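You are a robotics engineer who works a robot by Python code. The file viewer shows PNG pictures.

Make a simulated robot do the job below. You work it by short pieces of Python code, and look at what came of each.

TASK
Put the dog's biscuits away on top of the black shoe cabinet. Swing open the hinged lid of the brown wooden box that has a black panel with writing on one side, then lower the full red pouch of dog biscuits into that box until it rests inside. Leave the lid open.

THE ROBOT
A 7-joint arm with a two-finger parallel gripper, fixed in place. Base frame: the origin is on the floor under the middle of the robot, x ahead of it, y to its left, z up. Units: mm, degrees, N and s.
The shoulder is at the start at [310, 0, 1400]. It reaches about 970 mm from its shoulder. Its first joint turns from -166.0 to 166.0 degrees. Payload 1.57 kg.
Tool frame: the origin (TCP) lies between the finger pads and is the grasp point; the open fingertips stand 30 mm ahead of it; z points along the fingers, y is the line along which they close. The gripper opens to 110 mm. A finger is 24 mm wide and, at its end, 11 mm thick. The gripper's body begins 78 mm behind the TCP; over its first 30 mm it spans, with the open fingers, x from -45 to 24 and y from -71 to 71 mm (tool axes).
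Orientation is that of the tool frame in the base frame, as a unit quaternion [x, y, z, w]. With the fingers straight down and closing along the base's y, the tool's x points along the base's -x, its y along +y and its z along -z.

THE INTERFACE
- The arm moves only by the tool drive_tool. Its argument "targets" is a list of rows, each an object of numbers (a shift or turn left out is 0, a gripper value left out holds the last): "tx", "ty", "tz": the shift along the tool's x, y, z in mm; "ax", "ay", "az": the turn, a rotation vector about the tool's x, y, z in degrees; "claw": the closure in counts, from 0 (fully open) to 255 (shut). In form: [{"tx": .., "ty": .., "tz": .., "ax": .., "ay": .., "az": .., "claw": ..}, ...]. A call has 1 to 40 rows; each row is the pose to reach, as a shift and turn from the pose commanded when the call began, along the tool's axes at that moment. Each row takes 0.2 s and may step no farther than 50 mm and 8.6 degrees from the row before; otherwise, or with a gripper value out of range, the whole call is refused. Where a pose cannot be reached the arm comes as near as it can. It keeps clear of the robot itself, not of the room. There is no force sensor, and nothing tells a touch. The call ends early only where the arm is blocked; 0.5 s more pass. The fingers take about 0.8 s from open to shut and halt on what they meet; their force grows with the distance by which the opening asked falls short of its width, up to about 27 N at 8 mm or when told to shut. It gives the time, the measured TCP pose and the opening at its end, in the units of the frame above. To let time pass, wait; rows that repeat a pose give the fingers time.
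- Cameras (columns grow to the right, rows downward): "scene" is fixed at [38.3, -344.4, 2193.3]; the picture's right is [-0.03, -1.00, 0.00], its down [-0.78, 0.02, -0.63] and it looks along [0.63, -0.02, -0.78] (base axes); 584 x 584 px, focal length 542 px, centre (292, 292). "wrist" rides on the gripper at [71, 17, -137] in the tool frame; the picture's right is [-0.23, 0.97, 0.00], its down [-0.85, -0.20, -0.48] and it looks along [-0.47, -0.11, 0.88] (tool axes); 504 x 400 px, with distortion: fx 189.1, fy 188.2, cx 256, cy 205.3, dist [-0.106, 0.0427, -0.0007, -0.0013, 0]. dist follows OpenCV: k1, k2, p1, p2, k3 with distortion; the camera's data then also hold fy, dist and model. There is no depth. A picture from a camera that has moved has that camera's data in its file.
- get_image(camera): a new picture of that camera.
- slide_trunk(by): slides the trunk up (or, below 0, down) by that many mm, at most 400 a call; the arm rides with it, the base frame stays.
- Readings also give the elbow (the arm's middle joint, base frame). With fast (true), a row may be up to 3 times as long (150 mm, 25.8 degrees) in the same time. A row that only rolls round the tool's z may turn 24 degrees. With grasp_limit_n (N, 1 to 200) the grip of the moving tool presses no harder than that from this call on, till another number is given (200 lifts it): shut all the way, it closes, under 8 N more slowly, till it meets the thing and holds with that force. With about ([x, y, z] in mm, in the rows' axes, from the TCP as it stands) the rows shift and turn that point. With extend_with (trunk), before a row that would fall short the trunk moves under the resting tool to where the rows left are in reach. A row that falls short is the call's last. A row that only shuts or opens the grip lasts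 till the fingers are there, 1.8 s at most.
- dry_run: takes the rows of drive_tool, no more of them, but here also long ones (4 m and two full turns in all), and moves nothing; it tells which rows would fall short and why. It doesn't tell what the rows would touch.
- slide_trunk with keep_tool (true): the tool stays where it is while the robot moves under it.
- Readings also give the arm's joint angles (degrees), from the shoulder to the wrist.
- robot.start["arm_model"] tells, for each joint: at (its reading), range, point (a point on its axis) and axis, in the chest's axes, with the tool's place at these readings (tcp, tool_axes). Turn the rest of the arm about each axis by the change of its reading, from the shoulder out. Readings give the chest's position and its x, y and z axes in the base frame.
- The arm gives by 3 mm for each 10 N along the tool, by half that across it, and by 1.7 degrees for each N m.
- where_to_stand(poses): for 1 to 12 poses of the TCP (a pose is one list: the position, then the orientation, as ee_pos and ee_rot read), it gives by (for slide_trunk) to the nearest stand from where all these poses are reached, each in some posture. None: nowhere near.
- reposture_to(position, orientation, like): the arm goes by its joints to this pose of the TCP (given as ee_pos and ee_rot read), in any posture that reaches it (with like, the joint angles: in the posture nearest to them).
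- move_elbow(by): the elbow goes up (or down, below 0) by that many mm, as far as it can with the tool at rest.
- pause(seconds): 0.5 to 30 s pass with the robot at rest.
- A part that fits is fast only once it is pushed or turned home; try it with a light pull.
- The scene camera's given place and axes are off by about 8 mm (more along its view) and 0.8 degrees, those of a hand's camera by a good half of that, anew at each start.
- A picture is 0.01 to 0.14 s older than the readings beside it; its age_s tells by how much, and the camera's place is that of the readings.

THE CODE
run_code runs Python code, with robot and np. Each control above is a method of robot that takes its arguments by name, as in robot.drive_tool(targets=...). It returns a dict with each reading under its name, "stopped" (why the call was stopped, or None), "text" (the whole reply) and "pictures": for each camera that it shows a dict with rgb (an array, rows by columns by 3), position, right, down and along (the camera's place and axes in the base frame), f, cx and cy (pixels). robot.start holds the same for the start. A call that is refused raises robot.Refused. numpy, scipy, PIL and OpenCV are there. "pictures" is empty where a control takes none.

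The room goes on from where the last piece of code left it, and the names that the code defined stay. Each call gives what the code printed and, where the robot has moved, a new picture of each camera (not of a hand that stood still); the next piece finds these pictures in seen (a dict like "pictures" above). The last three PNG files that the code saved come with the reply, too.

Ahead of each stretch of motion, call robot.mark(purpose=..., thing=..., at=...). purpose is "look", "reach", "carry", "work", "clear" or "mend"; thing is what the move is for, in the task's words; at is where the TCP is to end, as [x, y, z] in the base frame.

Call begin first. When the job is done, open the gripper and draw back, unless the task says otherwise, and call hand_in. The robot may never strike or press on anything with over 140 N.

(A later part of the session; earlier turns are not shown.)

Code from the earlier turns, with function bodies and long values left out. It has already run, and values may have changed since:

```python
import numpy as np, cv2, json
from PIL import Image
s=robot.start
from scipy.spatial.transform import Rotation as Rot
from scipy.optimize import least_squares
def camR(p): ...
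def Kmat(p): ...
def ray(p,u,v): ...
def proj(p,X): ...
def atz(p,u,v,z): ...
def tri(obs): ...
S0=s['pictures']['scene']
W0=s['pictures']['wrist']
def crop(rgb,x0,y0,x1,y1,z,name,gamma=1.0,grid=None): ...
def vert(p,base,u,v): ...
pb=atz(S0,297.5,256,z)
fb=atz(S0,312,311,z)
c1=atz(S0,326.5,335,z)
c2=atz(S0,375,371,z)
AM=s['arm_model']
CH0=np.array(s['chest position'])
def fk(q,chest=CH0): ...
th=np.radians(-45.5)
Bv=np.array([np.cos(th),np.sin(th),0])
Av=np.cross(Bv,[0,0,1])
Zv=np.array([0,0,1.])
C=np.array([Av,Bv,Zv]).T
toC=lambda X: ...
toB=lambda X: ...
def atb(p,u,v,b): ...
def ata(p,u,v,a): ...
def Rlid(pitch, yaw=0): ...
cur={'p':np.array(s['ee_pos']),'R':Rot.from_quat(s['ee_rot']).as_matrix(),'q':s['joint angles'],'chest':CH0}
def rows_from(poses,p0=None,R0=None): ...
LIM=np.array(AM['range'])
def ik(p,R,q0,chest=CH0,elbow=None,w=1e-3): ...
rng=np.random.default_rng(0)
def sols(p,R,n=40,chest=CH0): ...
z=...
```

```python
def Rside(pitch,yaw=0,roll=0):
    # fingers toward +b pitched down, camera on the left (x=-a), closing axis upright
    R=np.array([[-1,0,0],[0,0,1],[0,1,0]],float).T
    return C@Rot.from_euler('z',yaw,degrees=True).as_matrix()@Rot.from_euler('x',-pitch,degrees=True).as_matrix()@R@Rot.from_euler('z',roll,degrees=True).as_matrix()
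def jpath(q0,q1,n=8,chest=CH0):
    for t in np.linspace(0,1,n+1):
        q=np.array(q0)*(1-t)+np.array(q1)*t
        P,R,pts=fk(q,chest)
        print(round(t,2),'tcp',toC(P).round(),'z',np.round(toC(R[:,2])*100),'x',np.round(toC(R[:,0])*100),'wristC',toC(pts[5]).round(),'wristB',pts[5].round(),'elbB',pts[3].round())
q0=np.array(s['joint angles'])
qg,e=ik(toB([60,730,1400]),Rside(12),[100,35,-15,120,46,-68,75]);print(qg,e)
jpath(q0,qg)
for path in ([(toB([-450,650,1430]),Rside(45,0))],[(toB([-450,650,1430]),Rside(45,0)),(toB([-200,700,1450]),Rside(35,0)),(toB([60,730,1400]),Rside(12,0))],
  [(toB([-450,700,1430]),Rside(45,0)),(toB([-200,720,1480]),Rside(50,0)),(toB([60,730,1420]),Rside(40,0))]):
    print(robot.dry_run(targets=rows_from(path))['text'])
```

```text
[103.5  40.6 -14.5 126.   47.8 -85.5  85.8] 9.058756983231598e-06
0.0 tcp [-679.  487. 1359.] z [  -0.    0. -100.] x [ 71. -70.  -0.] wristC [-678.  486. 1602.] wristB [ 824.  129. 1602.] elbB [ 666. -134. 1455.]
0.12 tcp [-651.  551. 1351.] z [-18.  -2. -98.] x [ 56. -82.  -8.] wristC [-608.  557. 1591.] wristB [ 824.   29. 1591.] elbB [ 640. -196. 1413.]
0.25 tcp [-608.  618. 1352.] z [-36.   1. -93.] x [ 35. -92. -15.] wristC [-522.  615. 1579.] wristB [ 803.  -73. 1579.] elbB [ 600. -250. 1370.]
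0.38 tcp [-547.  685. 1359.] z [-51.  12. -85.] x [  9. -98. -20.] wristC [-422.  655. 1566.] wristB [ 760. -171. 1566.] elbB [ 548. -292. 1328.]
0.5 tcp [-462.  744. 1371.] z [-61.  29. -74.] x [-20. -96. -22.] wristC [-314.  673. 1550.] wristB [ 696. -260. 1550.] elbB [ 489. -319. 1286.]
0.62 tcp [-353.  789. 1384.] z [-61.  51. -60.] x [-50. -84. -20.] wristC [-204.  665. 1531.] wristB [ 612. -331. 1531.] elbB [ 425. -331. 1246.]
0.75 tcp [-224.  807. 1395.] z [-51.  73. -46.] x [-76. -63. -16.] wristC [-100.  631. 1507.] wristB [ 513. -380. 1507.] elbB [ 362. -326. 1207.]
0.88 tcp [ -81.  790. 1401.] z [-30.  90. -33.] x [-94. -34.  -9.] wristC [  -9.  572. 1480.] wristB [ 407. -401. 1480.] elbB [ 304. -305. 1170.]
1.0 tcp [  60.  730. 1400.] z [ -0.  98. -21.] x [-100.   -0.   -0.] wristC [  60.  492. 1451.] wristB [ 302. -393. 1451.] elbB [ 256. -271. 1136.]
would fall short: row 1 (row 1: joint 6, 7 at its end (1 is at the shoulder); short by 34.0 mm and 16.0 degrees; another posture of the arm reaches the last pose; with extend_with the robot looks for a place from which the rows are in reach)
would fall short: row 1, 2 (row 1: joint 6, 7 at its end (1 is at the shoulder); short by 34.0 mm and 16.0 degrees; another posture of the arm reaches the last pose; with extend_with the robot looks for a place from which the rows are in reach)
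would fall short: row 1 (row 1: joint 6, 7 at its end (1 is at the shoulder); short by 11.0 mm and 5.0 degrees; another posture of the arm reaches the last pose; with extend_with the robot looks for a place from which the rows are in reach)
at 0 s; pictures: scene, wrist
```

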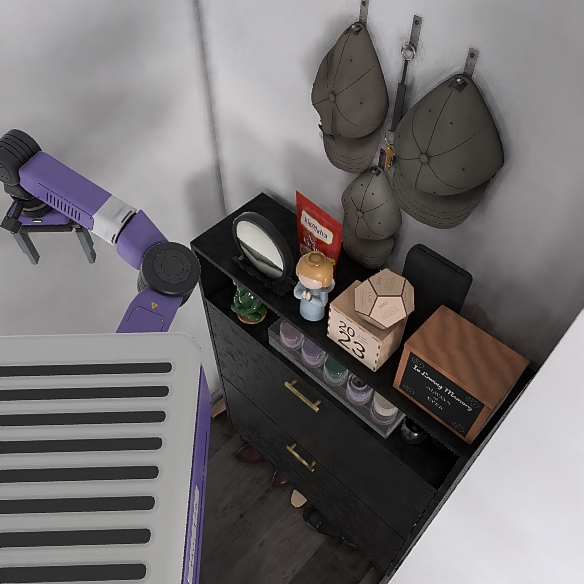

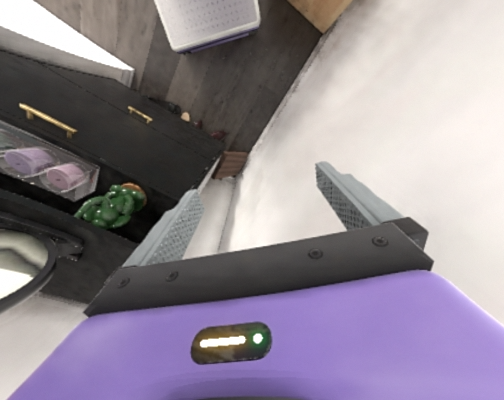

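```python
from scipy.interpolate import CubicSpline, PchipInterpolator
from scipy.spatial.transform import RotationSpline, Slerp
R00=cur['R'];camT=R00.T@(W0['position']-cur['p']);camRt=R00.T@camR(W0);print(camT,np.round(camRt,3).tolist())
def wcam(p,R):
    M=R@camRt;d=dict(W0);d.update(position=p+R@camT,right=M[:,0],down=M[:,1],along=M[:,2]);return d
def path(ways,step=38,astep=7,p0=None,R0=None,claw=None,ease=True):
    P=[cur['p'] if p0 is None else p0]+[w[0] for w in ways];Rs=[cur['R'] if R0 is None else R0]+[w[1] for w in ways]
    d=[max(np.linalg.norm(P[i+1]-P[i])/step,np.degrees(Rot.from_matrix(Rs[i].T@Rs[i+1]).magnitude())/astep,1e-3) for i in range(len(ways))]
    T=np.r_[0,np.cumsum(d)]
    if len(ways)>1:
        fp=PchipInterpolator(T,toC(np.array(P)));fr=Slerp(T,Rot.from_matrix(Rs))
    else:
        fp=lambda t:toC(P[0])+(toC(P[1])-toC(P[0]))*t/T[-1];fr=Slerp(T,Rot.from_matrix(Rs))
    tt=np.linspace(0,T[-1],400);pp=np.array([fp(t) for t in tt]);rr=fr(tt)
    ds=np.maximum(np.linalg.norm(np.diff(pp,axis=0),axis=1)/step,np.degrees((rr[:-1].inv()*rr[1:]).magnitude())/astep)+1e-9
    S=np.r_[0,np.cumsum(ds)];n=max(int(np.ceil(S[-1])),1)
    if ease and n>=3:
        w=np.ones(n+1);w[0]=w[-1]=0.5;u=np.cumsum(w)/w.sum()
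    else:u=np.arange(1,n+1)/n
    out=[]
    for x in u:
        t=min(np.interp(x*S[-1],S,tt),T[-1]);out.append([toB(fp(t)),fr(t).as_matrix(),claw])
    return out
keys={'pouchL':[-407,929,1420],'pouchR':[-267,919,1420],'capLb':[-318,920,1685],'capLbrim':[-313,990,1485],'box':[75,803,1370]}
def vis(p,R): 
    c=wcam(p,R);return {k:proj(c,toB(v))[0].round().tolist() for k,v in keys.items()}
cands=[[(toB([-430,700,1450]),Rside(35,25,-50)),(toB([-170,720,1440]),Rside(25,10,-20)),(toB([60,720,1400]),Rside(12,0,0))],
[(toB([-430,700,1450]),Rside(35,25,50)),(toB([-170,720,1440]),Rside(25,10,20)),(toB([60,720,1400]),Rside(12,0,0))]]
for ws in cands:
    for w in ws: print(np.round(toC(w[1].T)*100).tolist(),(w[0]-243*w[1][:,2]).round(),vis(*w))
    ps=path(ws);print(len(ps),robot.dry_run(targets=rows_from(ps))['text'])
```

```text
[  71.5   15.7 -136. ] [[-0.227, -0.855, -0.466], [0.974, -0.198, -0.11], [0.002, -0.478, 0.878]]
[[-40.0, -67.0, -63.0], [-85.0, 1.0, 53.0], [-35.0, 74.0, -57.0]] [ 611. -128. 1589.] {'pouchL': [257.0, 226.0], 'pouchR': [204.0, 273.0], 'capLb': [319.0, 374.0], 'capLbrim': [249.0, 278.0], 'box': [-100.0, 470.0]}
[[-90.0, -31.0, -31.0], [-41.0, 33.0, 85.0], [-16.0, 89.0, -42.0]] [ 447. -266. 1543.] {'pouchL': [328.0, 26.0], 'pouchR': [304.0, 120.0], 'capLb': [570.0, 99.0], 'capLbrim': [351.0, 107.0], 'box': [214.0, 308.0]}
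[[-100.0, -0.0, 0.0], [-0.0, 21.0, 98.0], [0.0, 98.0, -21.0]] [ 295. -386. 1451.] {'pouchL': [-1410.0, -19350.0], 'pouchR': [228.0, -567.0], 'capLb': [119381.0, -235631.0], 'capLbrim': [374.0, -846.0], 'box': [250.0, 184.0]}
26 every row is in reach
[[-77.0, 13.0, 63.0], [54.0, 66.0, 53.0], [-35.0, 74.0, -57.0]] [ 611. -128. 1589.] {'pouchL': [345.0, 139.0], 'pouchR': [401.0, 203.0], 'capLb': [19439.0, -8515.0], 'capLbrim': [431.0, 140.0], 'box': [559.0, 462.0]}
[[-95.0, -2.0, 31.0], [27.0, 45.0, 85.0], [-16.0, 89.0, -42.0]] [ 447. -266. 1543.] {'pouchL': [232.0, 0.0], 'pouchR': [274.0, 94.0], 'capLb': [1559.0, -1572.0], 'capLbrim': [310.0, 43.0], 'box': [313.0, 305.0]}
[[-100.0, -0.0, 0.0], [-0.0, 21.0, 98.0], [0.0, 98.0, -21.0]] [ 295. -386. 1451.] {'pouchL': [-1410.0, -19350.0], 'pouchR': [228.0, -567.0], 'capLb': [119381.0, -235631.0], 'capLbrim': [374.0, -846.0], 'box': [250.0, 184.0]}
38 would fall short: row 22, 23, 24, 25, 26 (row 22: joint 6, 7 at its end (1 is at the shoulder); short by 3.0 mm and 1.0 degrees; another posture of the arm reaches the last pose; with extend_with the robot looks for a place from which the rows are in reach)
at 0 s; pictures: scene, wrist
```

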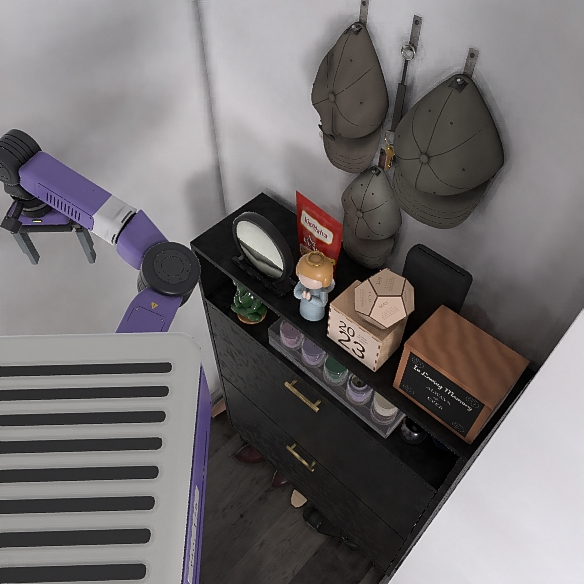

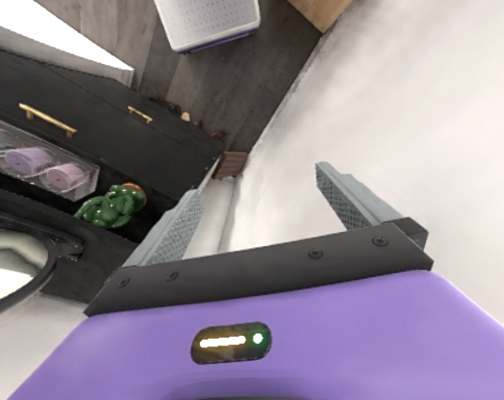

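```python
ps=path(cands[0])
for i,p in enumerate(ps):
    if 8<i<20: print(i,toC(p[0]).round(),vis(p[0],p[1]))
LOG=[]
def upd(r,cmd=None):
    cur['meas']=(np.array(r['ee_pos']),Rot.from_quat(r['ee_rot']).as_matrix());cur['q']=r['joint angles'];cur['chest']=np.array(r['chest position'])
    if cmd is None or r['stopped']: cur['p'],cur['R']=cur['meas']
    else: cur['p'],cur['R']=cmd[0],cmd[1]
    print('t',r['time_s'],'stopped',r['stopped'],'tcpC',toC(r['ee_pos']),'err',toC(cur['meas'][0]-cur['p']),'ang',round(np.degrees(Rot.from_matrix(cur['meas'][1].T@cur['R']).magnitude()),2),'grip',r['grip_width'],'q',r['joint angles'],'elbow',r['elbow'],'chest',r['chest position'])
def go(ps,**kw):
    r=robot.drive_tool(targets=rows_from(ps),**kw);upd(r,ps[-1]);LOG.append(r)
    if 'short' in r['text']:print(r['text'])
    return r
k=14
robot.mark(purpose='reach',thing='lid of the brown wooden box',at=ps[-1][0].tolist())
r=go(ps[:k+1]);rest=ps[k+1:]
print(r['text'],r['pictures'].keys())
```

```text
9 [-489.  683. 1446.] {'pouchL': [225.0, 264.0], 'pouchR': [162.0, 301.0], 'capLb': [255.0, 463.0], 'capLbrim': [208.0, 316.0], 'box': [-934.0, 842.0]}
10 [-462.  693. 1449.] {'pouchL': [241.0, 247.0], 'pouchR': [182.0, 289.0], 'capLb': [288.0, 416.0], 'capLbrim': [229.0, 299.0], 'box': [-380.0, 603.0]}
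11 [-435.  699. 1450.] {'pouchL': [255.0, 229.0], 'pouchR': [201.0, 275.0], 'capLb': [315.0, 379.0], 'capLbrim': [247.0, 281.0], 'box': [-127.0, 483.0]}
12 [-400.  704. 1450.] {'pouchL': [272.0, 211.0], 'pouchR': [223.0, 261.0], 'capLb': [347.0, 351.0], 'capLbrim': [268.0, 264.0], 'box': [7.0, 421.0]}
13 [-364.  709. 1449.] {'pouchL': [288.0, 190.0], 'pouchR': [244.0, 245.0], 'capLb': [378.0, 322.0], 'capLbrim': [288.0, 245.0], 'box': [75.0, 390.0]}
14 [-327.  713. 1448.] {'pouchL': [301.0, 166.0], 'pouchR': [261.0, 227.0], 'capLb': [406.0, 293.0], 'capLbrim': [304.0, 224.0], 'box': [117.0, 371.0]}
15 [-289.  715. 1446.] {'pouchL': [312.0, 140.0], 'pouchR': [275.0, 206.0], 'capLb': [434.0, 260.0], 'capLbrim': [319.0, 201.0], 'box': [147.0, 355.0]}
16 [-252.  718. 1445.] {'pouchL': [320.0, 111.0], 'pouchR': [287.0, 183.0], 'capLb': [462.0, 224.0], 'capLbrim': [331.0, 176.0], 'box': [171.0, 341.0]}
17 [-215.  719. 1443.] {'pouchL': [326.0, 77.0], 'pouchR': [297.0, 157.0], 'capLb': [497.0, 180.0], 'capLbrim': [342.0, 147.0], 'box': [192.0, 327.0]}
18 [-178.  720. 1441.] {'pouchL': [328.0, 36.0], 'pouchR': [303.0, 127.0], 'capLb': [551.0, 118.0], 'capLbrim': [349.0, 115.0], 'box': [210.0, 311.0]}
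19 [-141.  720. 1438.] {'pouchL': [326.0, -11.0], 'pouchR': [304.0, 96.0], 'capLb': [626.0, 28.0], 'capLbrim': [351.0, 82.0], 'box': [222.0, 296.0]}
t 4.1 stopped None tcpC [-326.8  712.3 1450.4] err [-0.2 -0.3  2.6] ang 0.09 grip 109.9 q [93.2, 88.7, -53.0, 135.3, 60.6, -90.5, 112.7] elbow [321.7, -380.7, 1408.6] chest [311.5, -1.1, 1392.8]
time_s: 4.1
ee_pos: [732.3, -279.0, 1450.4]
ee_rot: [0.552, 0.666, 0.115, 0.488]
grip_width: 109.9
joint angles: [93.2, 88.7, -53.0, 135.3, 60.6, -90.5, 112.7]
elbow: [321.7, -380.7, 1408.6]
joints allow a turn about the tool's z of: [70.0, -100.0]
trunk travel left (down, up): [-575.0, 35.0]
chest position: [311.5, -1.1, 1392.8]
chest axes: [[1.0, -0.0001, -0.0004], [0.0001, 1.0, 0.0006], [0.0004, -0.0006, 1.0]] dict_keys([])
at 4 s; pictures: scene, wrist
```

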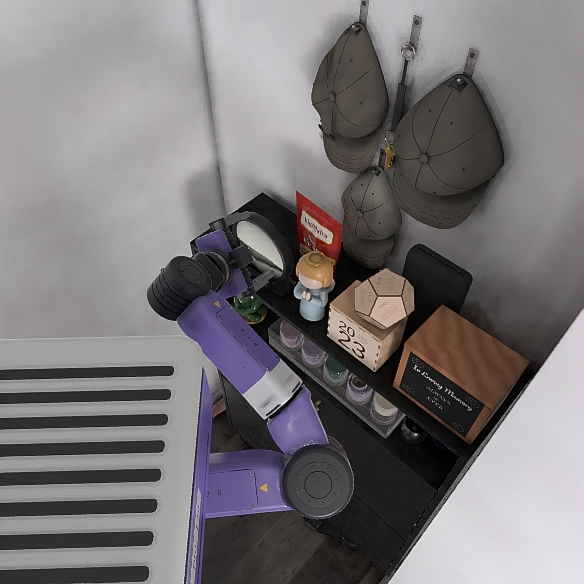

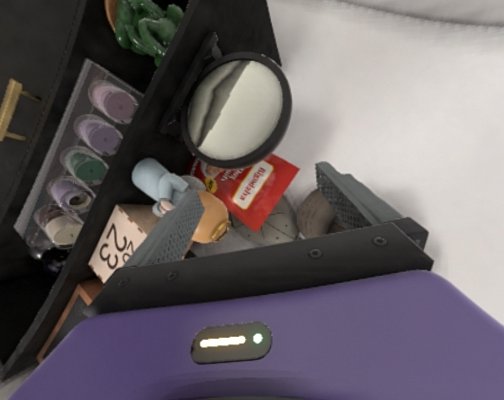

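```python
W1=seen['wrist'];S1=seen['scene'];P1=cur['meas']
crop(W1['rgb'],120,30,360,270,5,'a.png',0.6,20)
crop(W1['rgb'],0,0,260,400,3,'b.png',0.45,20)
crop(S1['rgb'],190,190,330,330,7,'c.png',0.5,10)
print(S1['position'],S1['along'])
```

```text
[  38.3 -344.4 2193.3] [ 0.6 -0.  -0.8]
at 4 s; pictures: a.png, b.png, c.png
```

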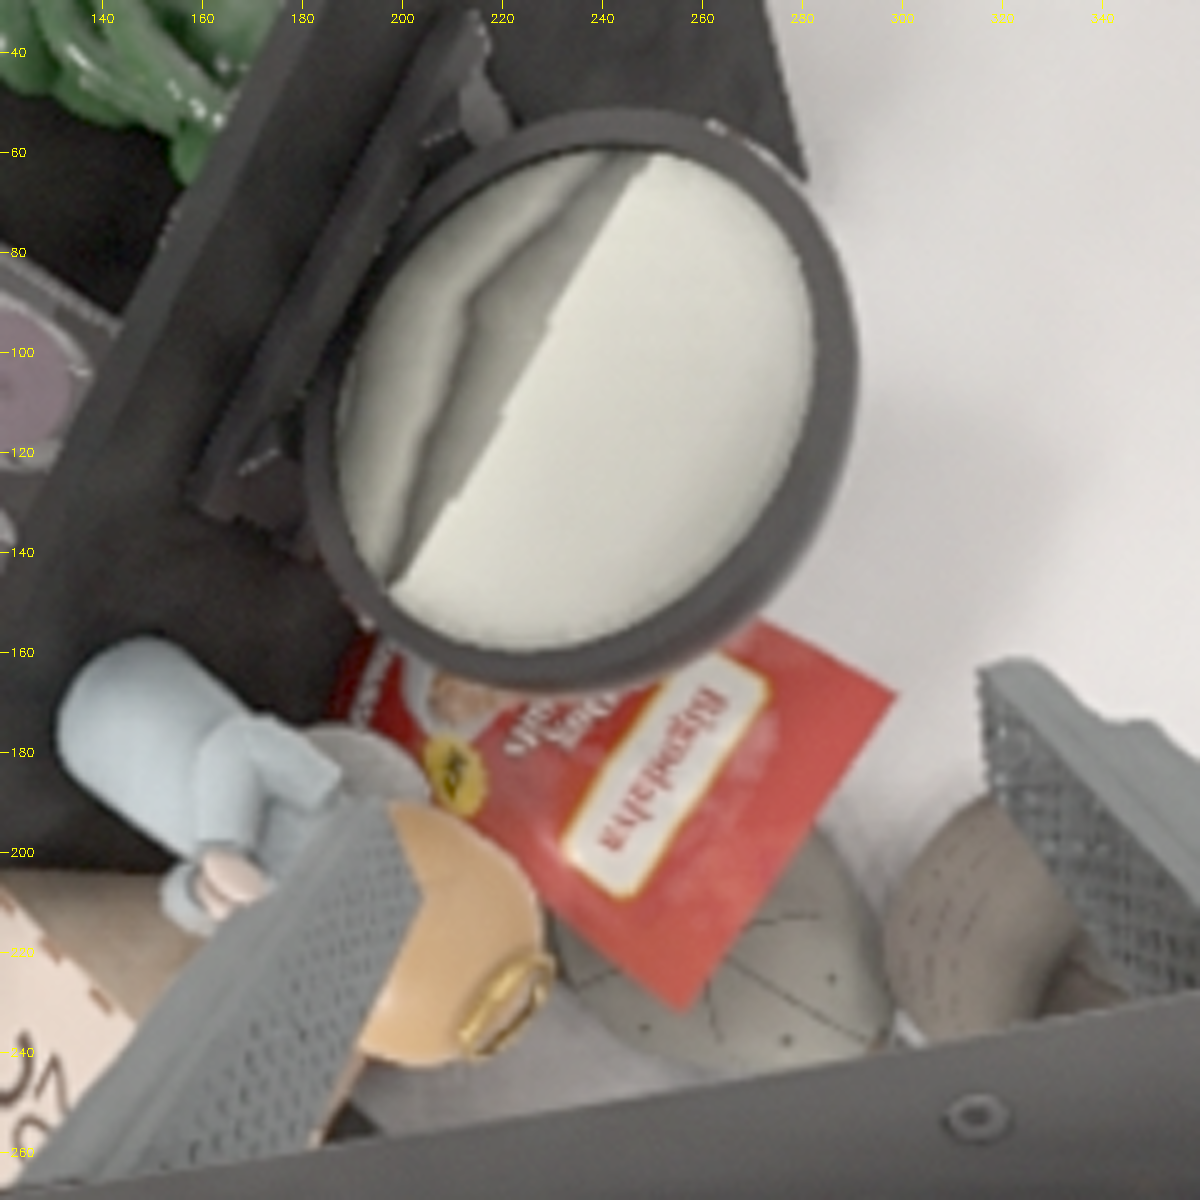

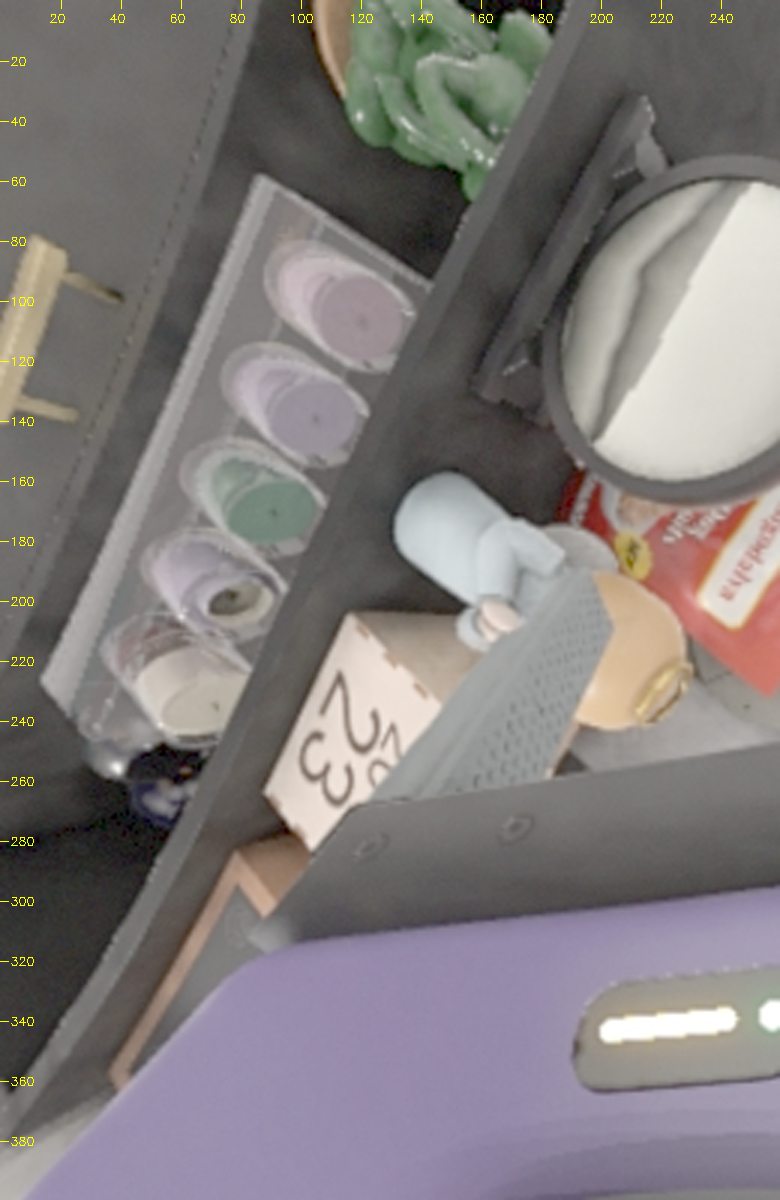

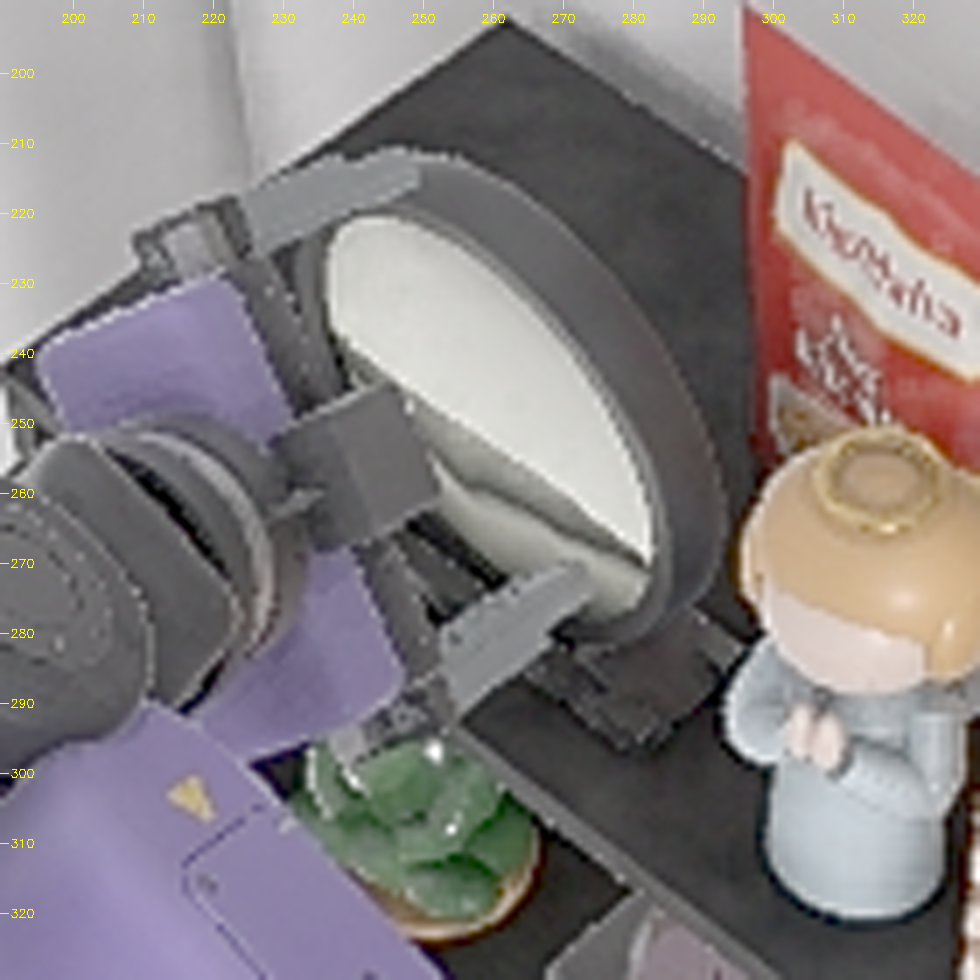

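```python
V={'S':S0,'W0':W0,'W1':W1}
TP={'W0':(np.array(s['ee_pos']),R00),'W1':P1}
OBS={'h1L':{'S':(285,382.7),'W0':(76,130.7),'W1':(16,80)},'h1R':{'S':(317.3,410),'W0':(19,104)},
'h2L':{'S':(286.5,446),'W0':(151.3,119)},'h2R':{'S':(313,470),'W0':(127.5,106.8)},
'candle1':{'S':(292,329),'W0':(58,179),'W1':(120.3,107)},'candle2':{'S':(314,345.5),'W0':(18,163),'W1':(105,139)},
'pouchL':{'S':(295.8,190),'W1':(299,168.3)},'pouchR':{'S':(342,224),'W1':(256,231.5)},
'BL':{'S':(262,192.3),'W1':(281,65.5)},'halo':{'S':(315,258),'W1':(220.5,230)},
'calBL':{'S':(326.5,335),'W1':(116,204.5)},'calBR':{'S':(375,371),'W1':(87.5,263.5)},
'boxBL':{'S':(391.7,385.5),'W1':(77,283.5)},'boxBR':{'S':(470,444.3),'W1':(36.5,358)},
'capSbtn':{'S':(359,213),'W1':(262,219.5)}}
# points fixed on the tool, seen by the scene camera: (pose key, tool xyz, pixel)
TOBS=[('W0',[0,60.5,30],(34.3,262.5)),('W0',[0,-60.5,30],(92,261.3))]
def adj(x,k):
    p=dict(V[k])
    if k=='S':
        M=Rot.from_rotvec(np.radians(x[0:3])).as_matrix()@camR(p);pos=p['position']+x[3:6]
    else:
        M0=camR(p);M=M0@Rot.from_rotvec(np.radians(x[6:9])).as_matrix();pos=p['position']+M0@x[9:12]
    p.update(position=pos,right=M[:,0],down=M[:,1],along=M[:,2]);return p
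def bundle(extra=None,verbose=True):
    global XC,PT
    names=list(OBS);X0=[tri([(V[k],*uv) for k,uv in OBS[n].items()])[0] for n in names]
    def f(x):
        cs={k:adj(x,k) for k in V};e=[x[0:3]/0.6,x[3:6]/7,x[6:9]/0.4,x[9:12]/3.5]
        P={n:x[12+3*i:15+3*i] for i,n in enumerate(names)}
        for n in names:
            for k,uv in OBS[n].items(): e.append((proj(cs[k],P[n])[0]-uv)/0.7)
        for k,t,uv in TOBS: e.append((proj(cs['S'],TP[k][0]+TP[k][1]@t)[0]-uv)/1.0)
        if extra: e.append(np.array(extra({n:toC(v) for n,v in P.items()})))
        return np.concatenate(e)
    r=least_squares(f,np.r_[np.zeros(12),np.concatenate(X0)],loss='soft_l1')
    XC=r.x[:12];PT={n:toC(r.x[12+3*i:15+3*i]) for i,n in enumerate(names)}
    if verbose:
        print('cam',np.round(XC,2).tolist(),'cost',r.cost)
        for n in names: print(n,PT[n],{k:(proj(adj(XC,k),toB(PT[n]))[0]-uv).round(1).tolist() for k,uv in OBS[n].items()})
def ex(P): return [(P[n][2]-P['calBL'][2])/1.5 for n in ('BL','calBR','boxBL','boxBR')]+[(P['h1L'][2]-P['h1R'][2])/2]
bundle(ex)
```

```text
cam [0.35, 0.53, -0.25, -0.3, 3.09, 0.96, -0.55, -0.42, 0.06, 0.28, 2.23, 1.58] cost 9.504853924850426
h1L [-263.1  731.3  988.3] {'S': [-0.1, 0.1], 'W0': [-1.0, 0.8], 'W1': [-0.0, -0.2]}
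h1R [-153.5  731.8  989.7] {'S': [0.3, 0.1], 'W0': [0.2, -0.1]}
h2L [-264.4  729.9  587.7] {'S': [-0.1, 0.2], 'W0': [-0.1, 0.3]}
h2R [-155.   732.4  587.7] {'S': [0.2, -0.2], 'W0': [0.2, -0.4]}
candle1 [-314.4  812.6 1087.9] {'S': [0.3, 0.1], 'W0': [-0.2, 0.1], 'W1': [0.0, -0.4]}
candle2 [-242.7  811.9 1090.2] {'S': [-0.4, 0.2], 'W0': [0.2, -0.1], 'W1': [0.2, 0.5]}
pouchL [-391.3  906.4 1429.9] {'S': [-0.1, -0.1], 'W1': [-0.1, 0.0]}
pouchR [-254.3  895.9 1429.6] {'S': [0.0, 0.1], 'W1': [0.1, -0.0]}
BL [-604.1 1001.6 1233.6] {'S': [0.0, 0.1], 'W1': [0.1, 0.0]}
halo [-248.   810.1 1402.4] {'S': [0.0, 0.2], 'W1': [0.2, -0.0]}
calBL [-180.7  779.9 1233.7] {'S': [0.3, 0.4], 'W1': [0.0, -0.4]}
calBR [ -53.   780.8 1233.1] {'S': [-0.5, 0.5], 'W1': [0.6, 0.3]}
boxBL [  -8.4  778.5 1233.5] {'S': [-0.1, 0.2], 'W1': [0.2, 0.1]}
boxBR [ 169.8  782.  1233.5] {'S': [0.2, -0.5], 'W1': [-0.3, -0.1]}
capSbtn [-263.8  962.8 1410.3] {'S': [-0.2, -1.0], 'W1': [-1.4, 0.1]}
at 4 s; pictures: none, as the robot has not moved
```

```python
ws=[(toB([-170,708,1445]),Rside(25,10,-20)),(toB([70,705,1405]),Rside(12,0,0))]
ps=path(ws);t=robot.dry_run(targets=rows_from(ps))['text'];print(len(ps),t)
if t.startswith('every'):
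    robot.mark(purpose='reach',thing='lid of the brown wooden box',at=ps[-1][0].tolist())
    r=go(ps)
```

```text
12 would fall short: row 6, 7, 8, 9, 10, 11, 12 (row 6: the arm would meet the robot's body; short by 35.0 mm and 4.0 degrees; another posture of the arm reaches the last pose; with extend_with the robot looks for a place from which the rows are in reach)
at 4 s; pictures: scene, wrist
```

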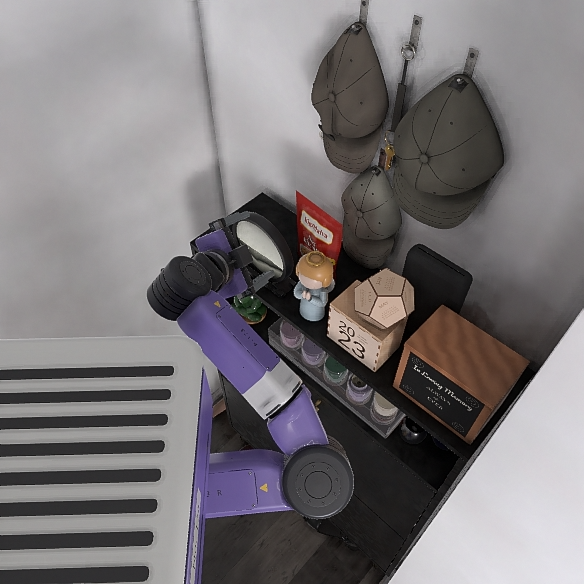

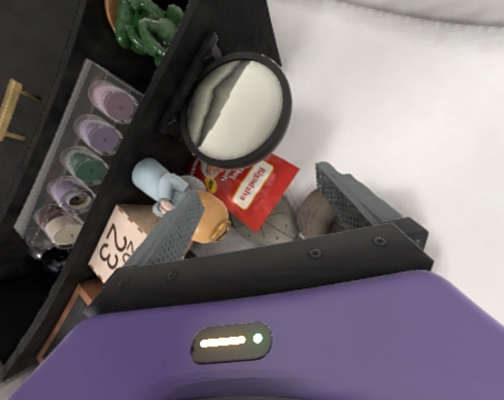

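```python
cs={'orig':[(toB([-170,720,1440]),Rside(25,10,-20)),(toB([60,720,1400]),Rside(12,0,0))],
'A':[(toB([-170,715,1445]),Rside(38,15,-20)),(toB([70,705,1405]),Rside(15,0,0))],
'B':[(toB([-170,712,1430]),Rside(30,22,-20)),(toB([70,705,1405]),Rside(12,0,0))],
'C':[(toB([-170,712,1420]),Rside(20,20,-20)),(toB([70,705,1400]),Rside(12,0,0))],
'D':[(toB([-170,715,1450]),Rside(40,22,-20)),(toB([70,710,1410]),Rside(20,8,0))]}
for k,ws in cs.items():
    ps=path(ws);print(k,len(ps),robot.dry_run(targets=rows_from(ps))['text'][:200])
    print([ (p[0]-243*p[1][:,2]).round().tolist() for p in ps[::2]])
```

```text
orig 12 every row is in reach
[[532.0, -195.0, 1566.0], [488.0, -232.0, 1554.0], [445.0, -268.0, 1542.0], [395.0, -305.0, 1517.0], [348.0, -341.0, 1489.0], [305.0, -377.0, 1458.0]]
A 12 every row is in reach
[[534.0, -198.0, 1572.0], [494.0, -247.0, 1584.0], [451.0, -297.0, 1592.0], [392.0, -326.0, 1559.0], [338.0, -353.0, 1521.0], [291.0, -378.0, 1479.0]]
B 12 every row is in reach
[[530.0, -199.0, 1567.0], [477.0, -254.0, 1559.0], [423.0, -307.0, 1549.0], [371.0, -330.0, 1518.0], [326.0, -353.0, 1489.0], [287.0, -376.0, 1462.0]]
C 12 every row is in reach
[[528.0, -198.0, 1561.0], [469.0, -246.0, 1530.0], [411.0, -292.0, 1502.0], [367.0, -319.0, 1481.0], [325.0, -347.0, 1465.0], [287.0, -375.0, 1453.0]]
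D 12 every row is in reach
[[533.0, -200.0, 1574.0], [491.0, -261.0, 1592.0], [445.0, -320.0, 1604.0], [384.0, -352.0, 1577.0], [328.0, -382.0, 1542.0], [278.0, -410.0, 1503.0]]
at 4 s; pictures: scene, wrist
```

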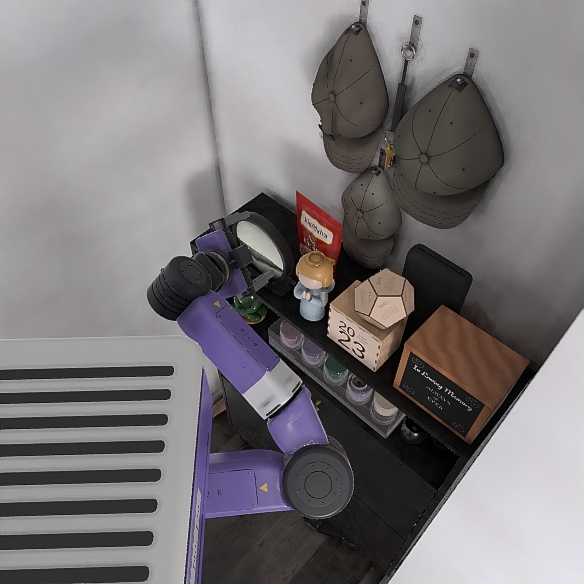

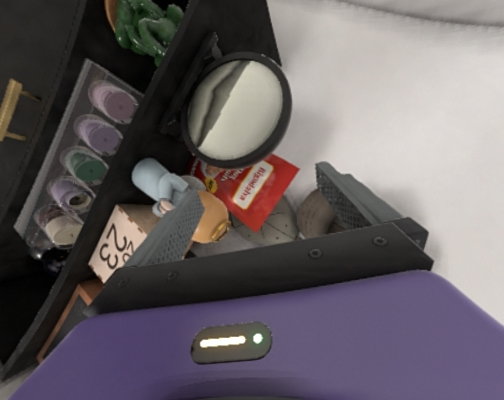

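```python
ps=path(cs['B'])
robot.mark(purpose='reach',thing='lid of the brown wooden box',at=ps[-1][0].tolist())
r=go(ps)
W2=robot.get_image(camera='wrist')['pictures']['wrist'];P2=cur['meas']
crop(W2['rgb'],90,60,370,290,4,'a.png',0.6,20)
```

```text
t 7.1 stopped None tcpC [  71.8  704.4 1407.6] err [ 1.8 -0.6  2.6] ang 0.21 grip 109.9 q [128.8, 50.4, -40.1, 127.5, 57.3, -71.8, 98.5] elbow [132.8, -259.2, 1174.3] chest [310.5, -2.3, 1393.1]
at 7 s; pictures: scene, wrist, a.png
```

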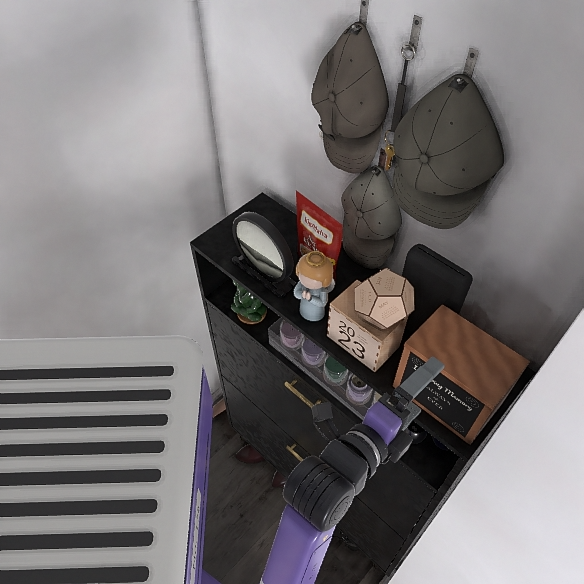

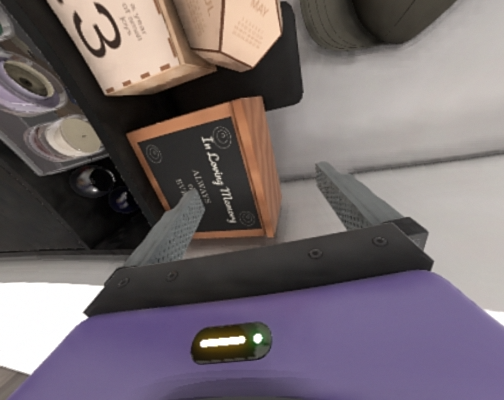

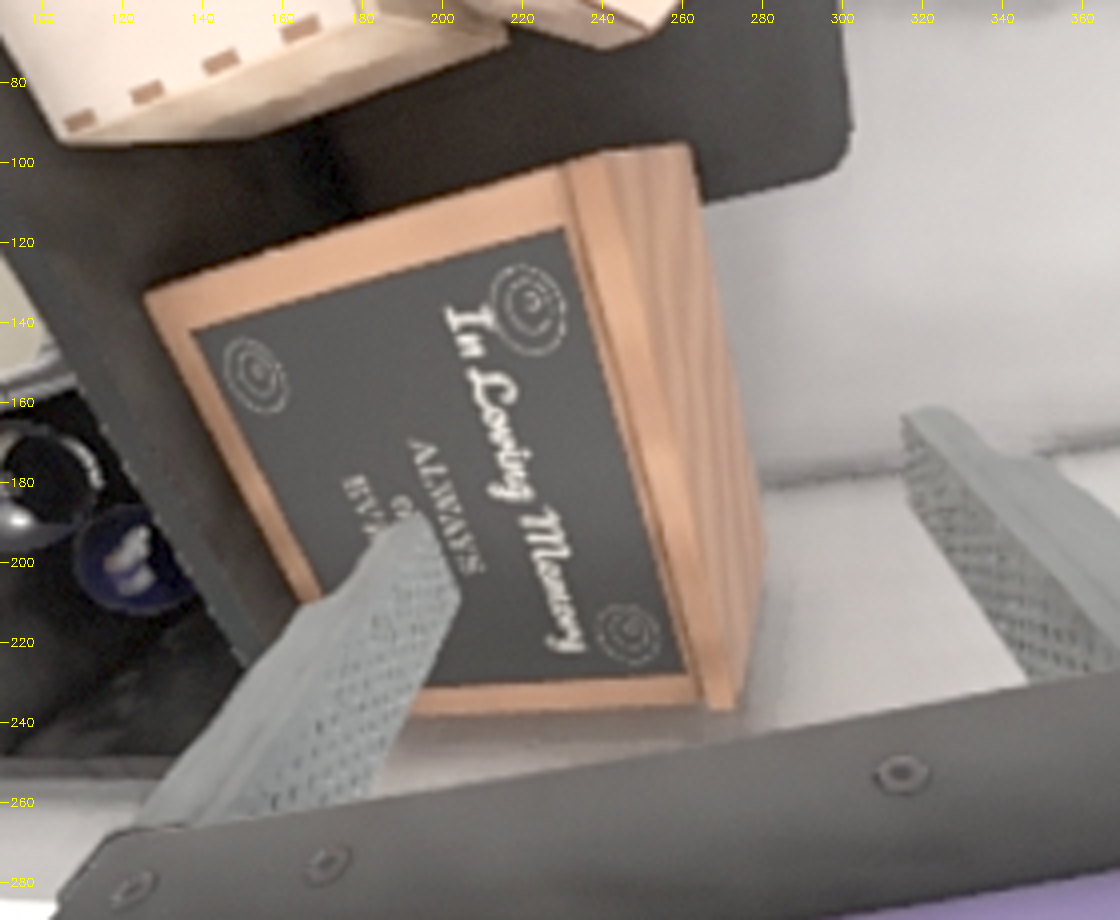

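```python
S2=seen['scene'];W2b=seen['wrist']
avg=((W2['rgb'].astype(float)+W2b['rgb'])/2).astype(np.uint8)
crop(avg,215,85,275,135,16,'a.png',1.0,5)
crop(avg,240,195,295,250,16,'b.png',1.0,5)
sa=((S0['rgb'].astype(float)+S1['rgb']+S2['rgb'])/3).astype(np.uint8)
crop(sa,465,350,540,450,11,'c.png',0.8,5)
```

```text
at 7 s; pictures: a.png, b.png, c.png
```

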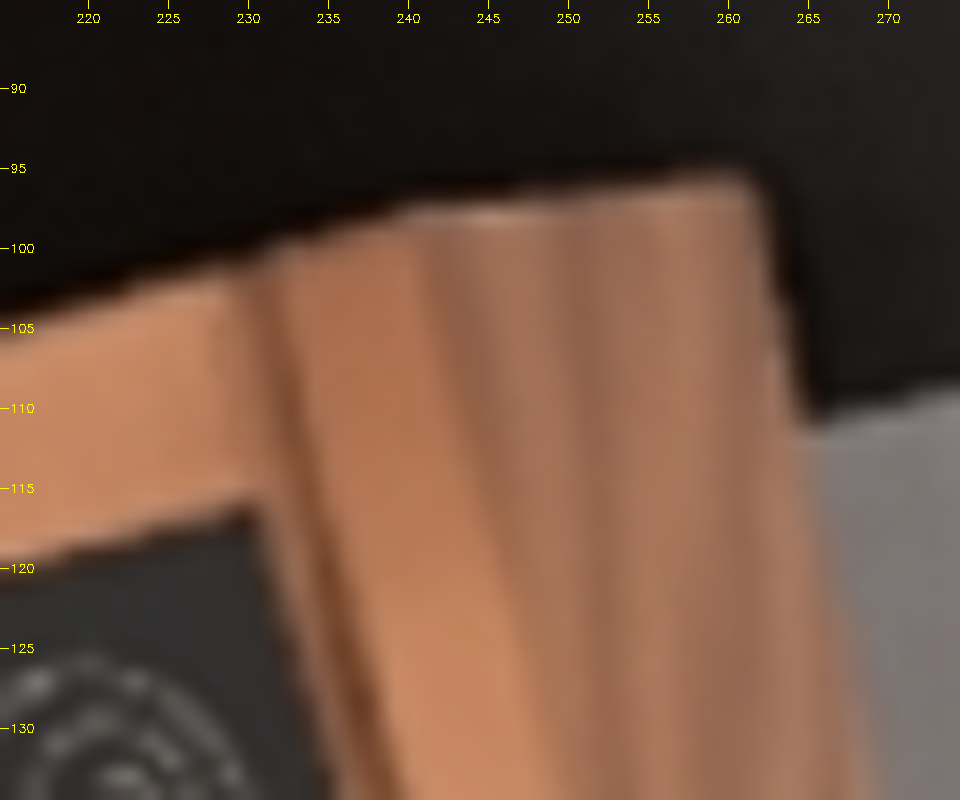

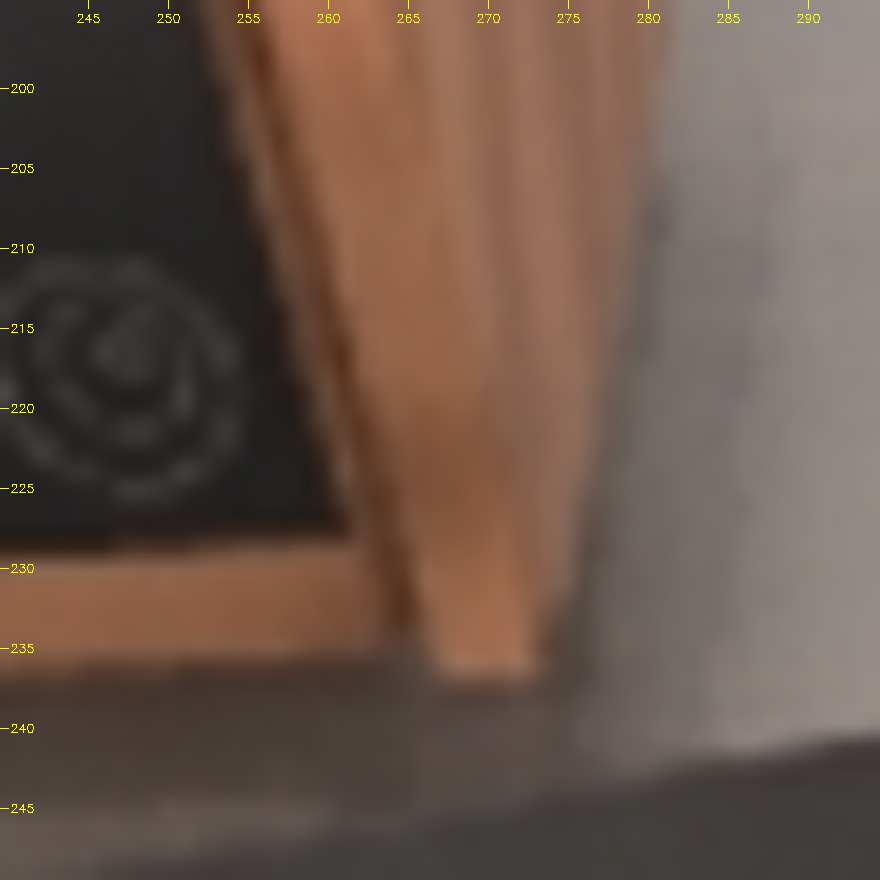

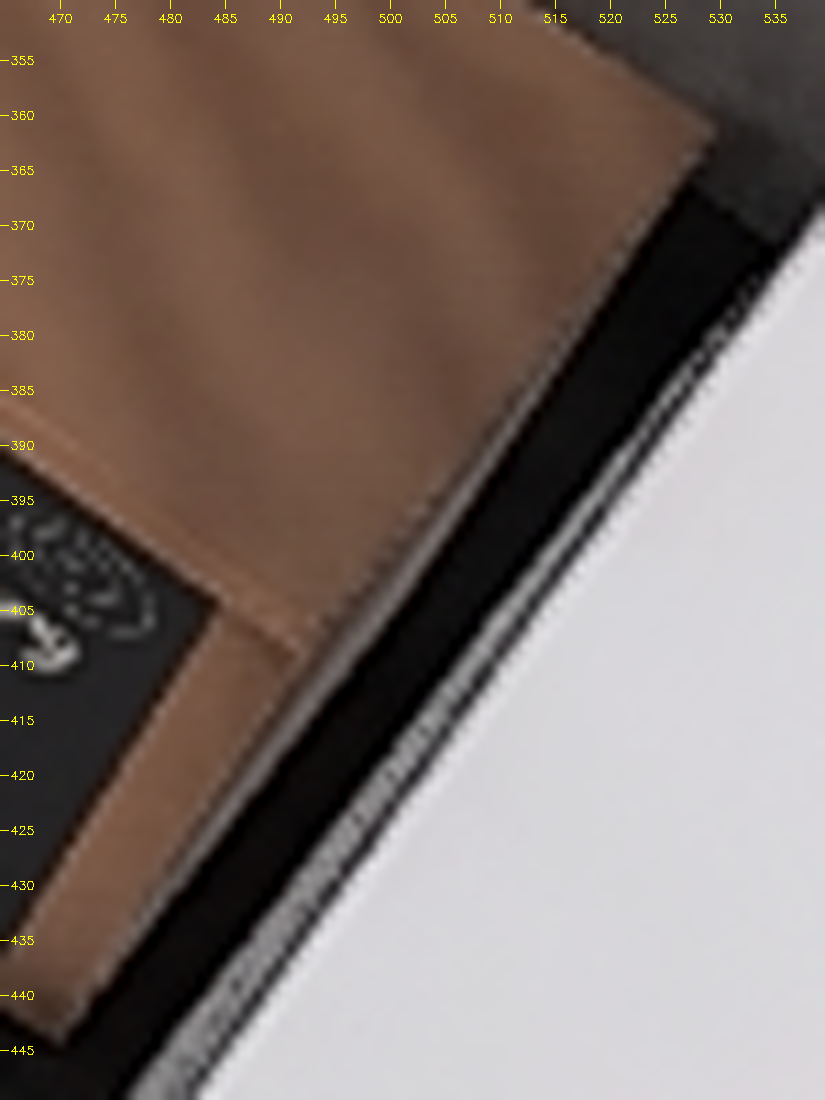

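```python
V['W2']=W2;TP['W2']=P2
OBS['boxBL']['W2']=(125,133.3);OBS['calBR']['W2']=(104,95)
OBS.update({'lidFL':{'S':(404.3,341.7),'W2':(240,97)},'lidFR':{'S':(493.3,406.5),'W2':(273.7,237)},
'lidBL':{'S':(442,303.7),'W2':(261.7,95.3)},'lidBR':{'S':(529.5,361),'W2':(281.3,196)},
'lidFRb':{'S':(491.8,409.5),'W2':(266.5,237)},'panBL':{'S':(398.7,387),'W2':(137,142)}})
def ex(P):
    e=[(P[n][2]-P['calBL'][2])/1.0 for n in ('BL','calBR','boxBL','boxBR')]+[(P['h1L'][2]-P['h1R'][2])/2]
    e+=[(P[n][2]-P['lidFL'][2])/0.7 for n in ('lidFR','lidBL','lidBR')]
    e+=list((P['lidFRb'][:2]-P['lidFR'][:2])/0.5)+[(P['lidFL'][0]-P['boxBL'][0])/1,(P['lidFR'][0]-P['boxBR'][0])/1,((P['lidFL'][1]-P['boxBL'][1])-(P['lidFR'][1]-P['boxBR'][1]))/0.5]
    return e
bundle(ex)
def cam(k): return adj(XC,k)
def fixw(p):
    V['_']=p;c=adj(XC,'_');del V['_'];return c
def draw(rgb,c,segs,box,z,name,gamma=0.7,pts=()):
    x0,y0,x1,y1=box;crop(rgb,x0,y0,x1,y1,z,name,gamma,10);im=np.array(Image.open(name))
    for a,b,col in segs:
        uv=proj(c,np.linspace(a,b,12));uv=((uv-[x0,y0]+.5)*z*8).astype(np.int32)
        cv2.polylines(im,[uv],False,col,1,cv2.LINE_AA,3)
    for a in pts:
        uv=((proj(c,a)[0]-[x0,y0]+.5)*z).astype(int);cv2.circle(im,tuple(map(int,uv)),3,(255,0,255),1)
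    Image.fromarray(im).save(name)
def fingersegs(P,w):
    out=[]
    for sg in (1,-1):
        for yy in (w/2,w/2+11):
            q=[[-12,sg*yy,-20],[-12,sg*yy,30],[12,sg*yy,30],[12,sg*yy,-20]]
            q=[P[0]+P[1]@np.array(v) for v in q];out+=[(q[i],q[i+1],(0,255,0) if yy==w/2 else (255,128,0)) for i in range(3)]
    return out
draw(S2['rgb'],cam('S'),fingersegs(P2,110),(385,340,465,440),10,'a.png')
draw(avg,cam('W2'),fingersegs(P2,110),(150,140,390,260),5,'b.png')
```

```text
cam [0.22, 0.53, -0.26, -1.95, 4.56, 3.21, -0.75, -0.37, 0.04, 0.37, 1.04, 1.48] cost 13.823203977037641
h1L [-262.7  733.1  985.8] {'S': [-0.1, 0.0], 'W0': [-1.0, 0.8], 'W1': [-0.0, -0.2]}
h1R [-152.7  733.7  987.2] {'S': [0.3, 0.1], 'W0': [0.2, -0.1]}
h2L [-263.9  733.1  581.5] {'S': [-0.1, 0.1], 'W0': [-0.1, 0.2]}
h2R [-153.9  735.6  581.5] {'S': [0.2, -0.2], 'W0': [0.2, -0.5]}
candle1 [-314.1  814.3 1086.4] {'S': [0.2, 0.0], 'W0': [-0.2, 0.1], 'W1': [-0.0, -0.3]}
candle2 [-242.2  813.6 1088.6] {'S': [-0.4, 0.2], 'W0': [0.1, -0.1], 'W1': [0.2, 0.5]}
pouchL [-391.6  907.6 1429.9] {'S': [-0.1, -0.2], 'W1': [-0.2, 0.1]}
pouchR [-254.2  897.1 1429.7] {'S': [0.0, 0.1], 'W1': [0.1, -0.0]}
BL [-604.6 1003.7 1232.8] {'S': [0.1, 0.0], 'W1': [0.0, -0.1]}
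halo [-247.9  811.1 1402.1] {'S': [0.0, 0.2], 'W1': [0.1, -0.0]}
calBL [-180.1  781.1 1232.8] {'S': [0.3, 0.4], 'W1': [0.0, -0.4]}
calBR [ -51.5  781.5 1232.1] {'S': [-0.5, 0.9], 'W1': [0.3, 0.5], 'W2': [0.3, -0.3]}
boxBL [  -6.4  781.  1232.6] {'S': [0.6, 0.1], 'W1': [1.2, -0.0], 'W2': [-0.3, -0.1]}
boxBR [ 171.6  782.1 1233. ] {'S': [-0.2, -0.0], 'W1': [-0.5, -0.1]}
capSbtn [-263.6  964.2 1410.5] {'S': [-0.2, -1.0], 'W1': [-1.4, 0.1]}
lidFL [  -6.7  776.7 1394.8] {'S': [-0.6, 0.7], 'W2': [-0.2, 0.2]}
lidFR [ 171.6  777.6 1394.5] {'S': [0.5, -0.2], 'W2': [0.2, -0.3]}
lidBL [  -6.4  894.3 1394.9] {'S': [-0.0, -0.1], 'W2': [-0.2, 0.1]}
lidBR [ 170.9  894.7 1394.5] {'S': [-0.2, -0.4], 'W2': [0.4, 0.5]}
lidFRb [ 171.6  777.6 1383.5] {'S': [0.0, -0.1], 'W2': [-0.1, 0.0]}
panBL [   7.7  780.1 1245.8] {'S': [0.0, 0.1], 'W2': [0.0, -0.1]}
at 7 s; pictures: a.png, b.png
```

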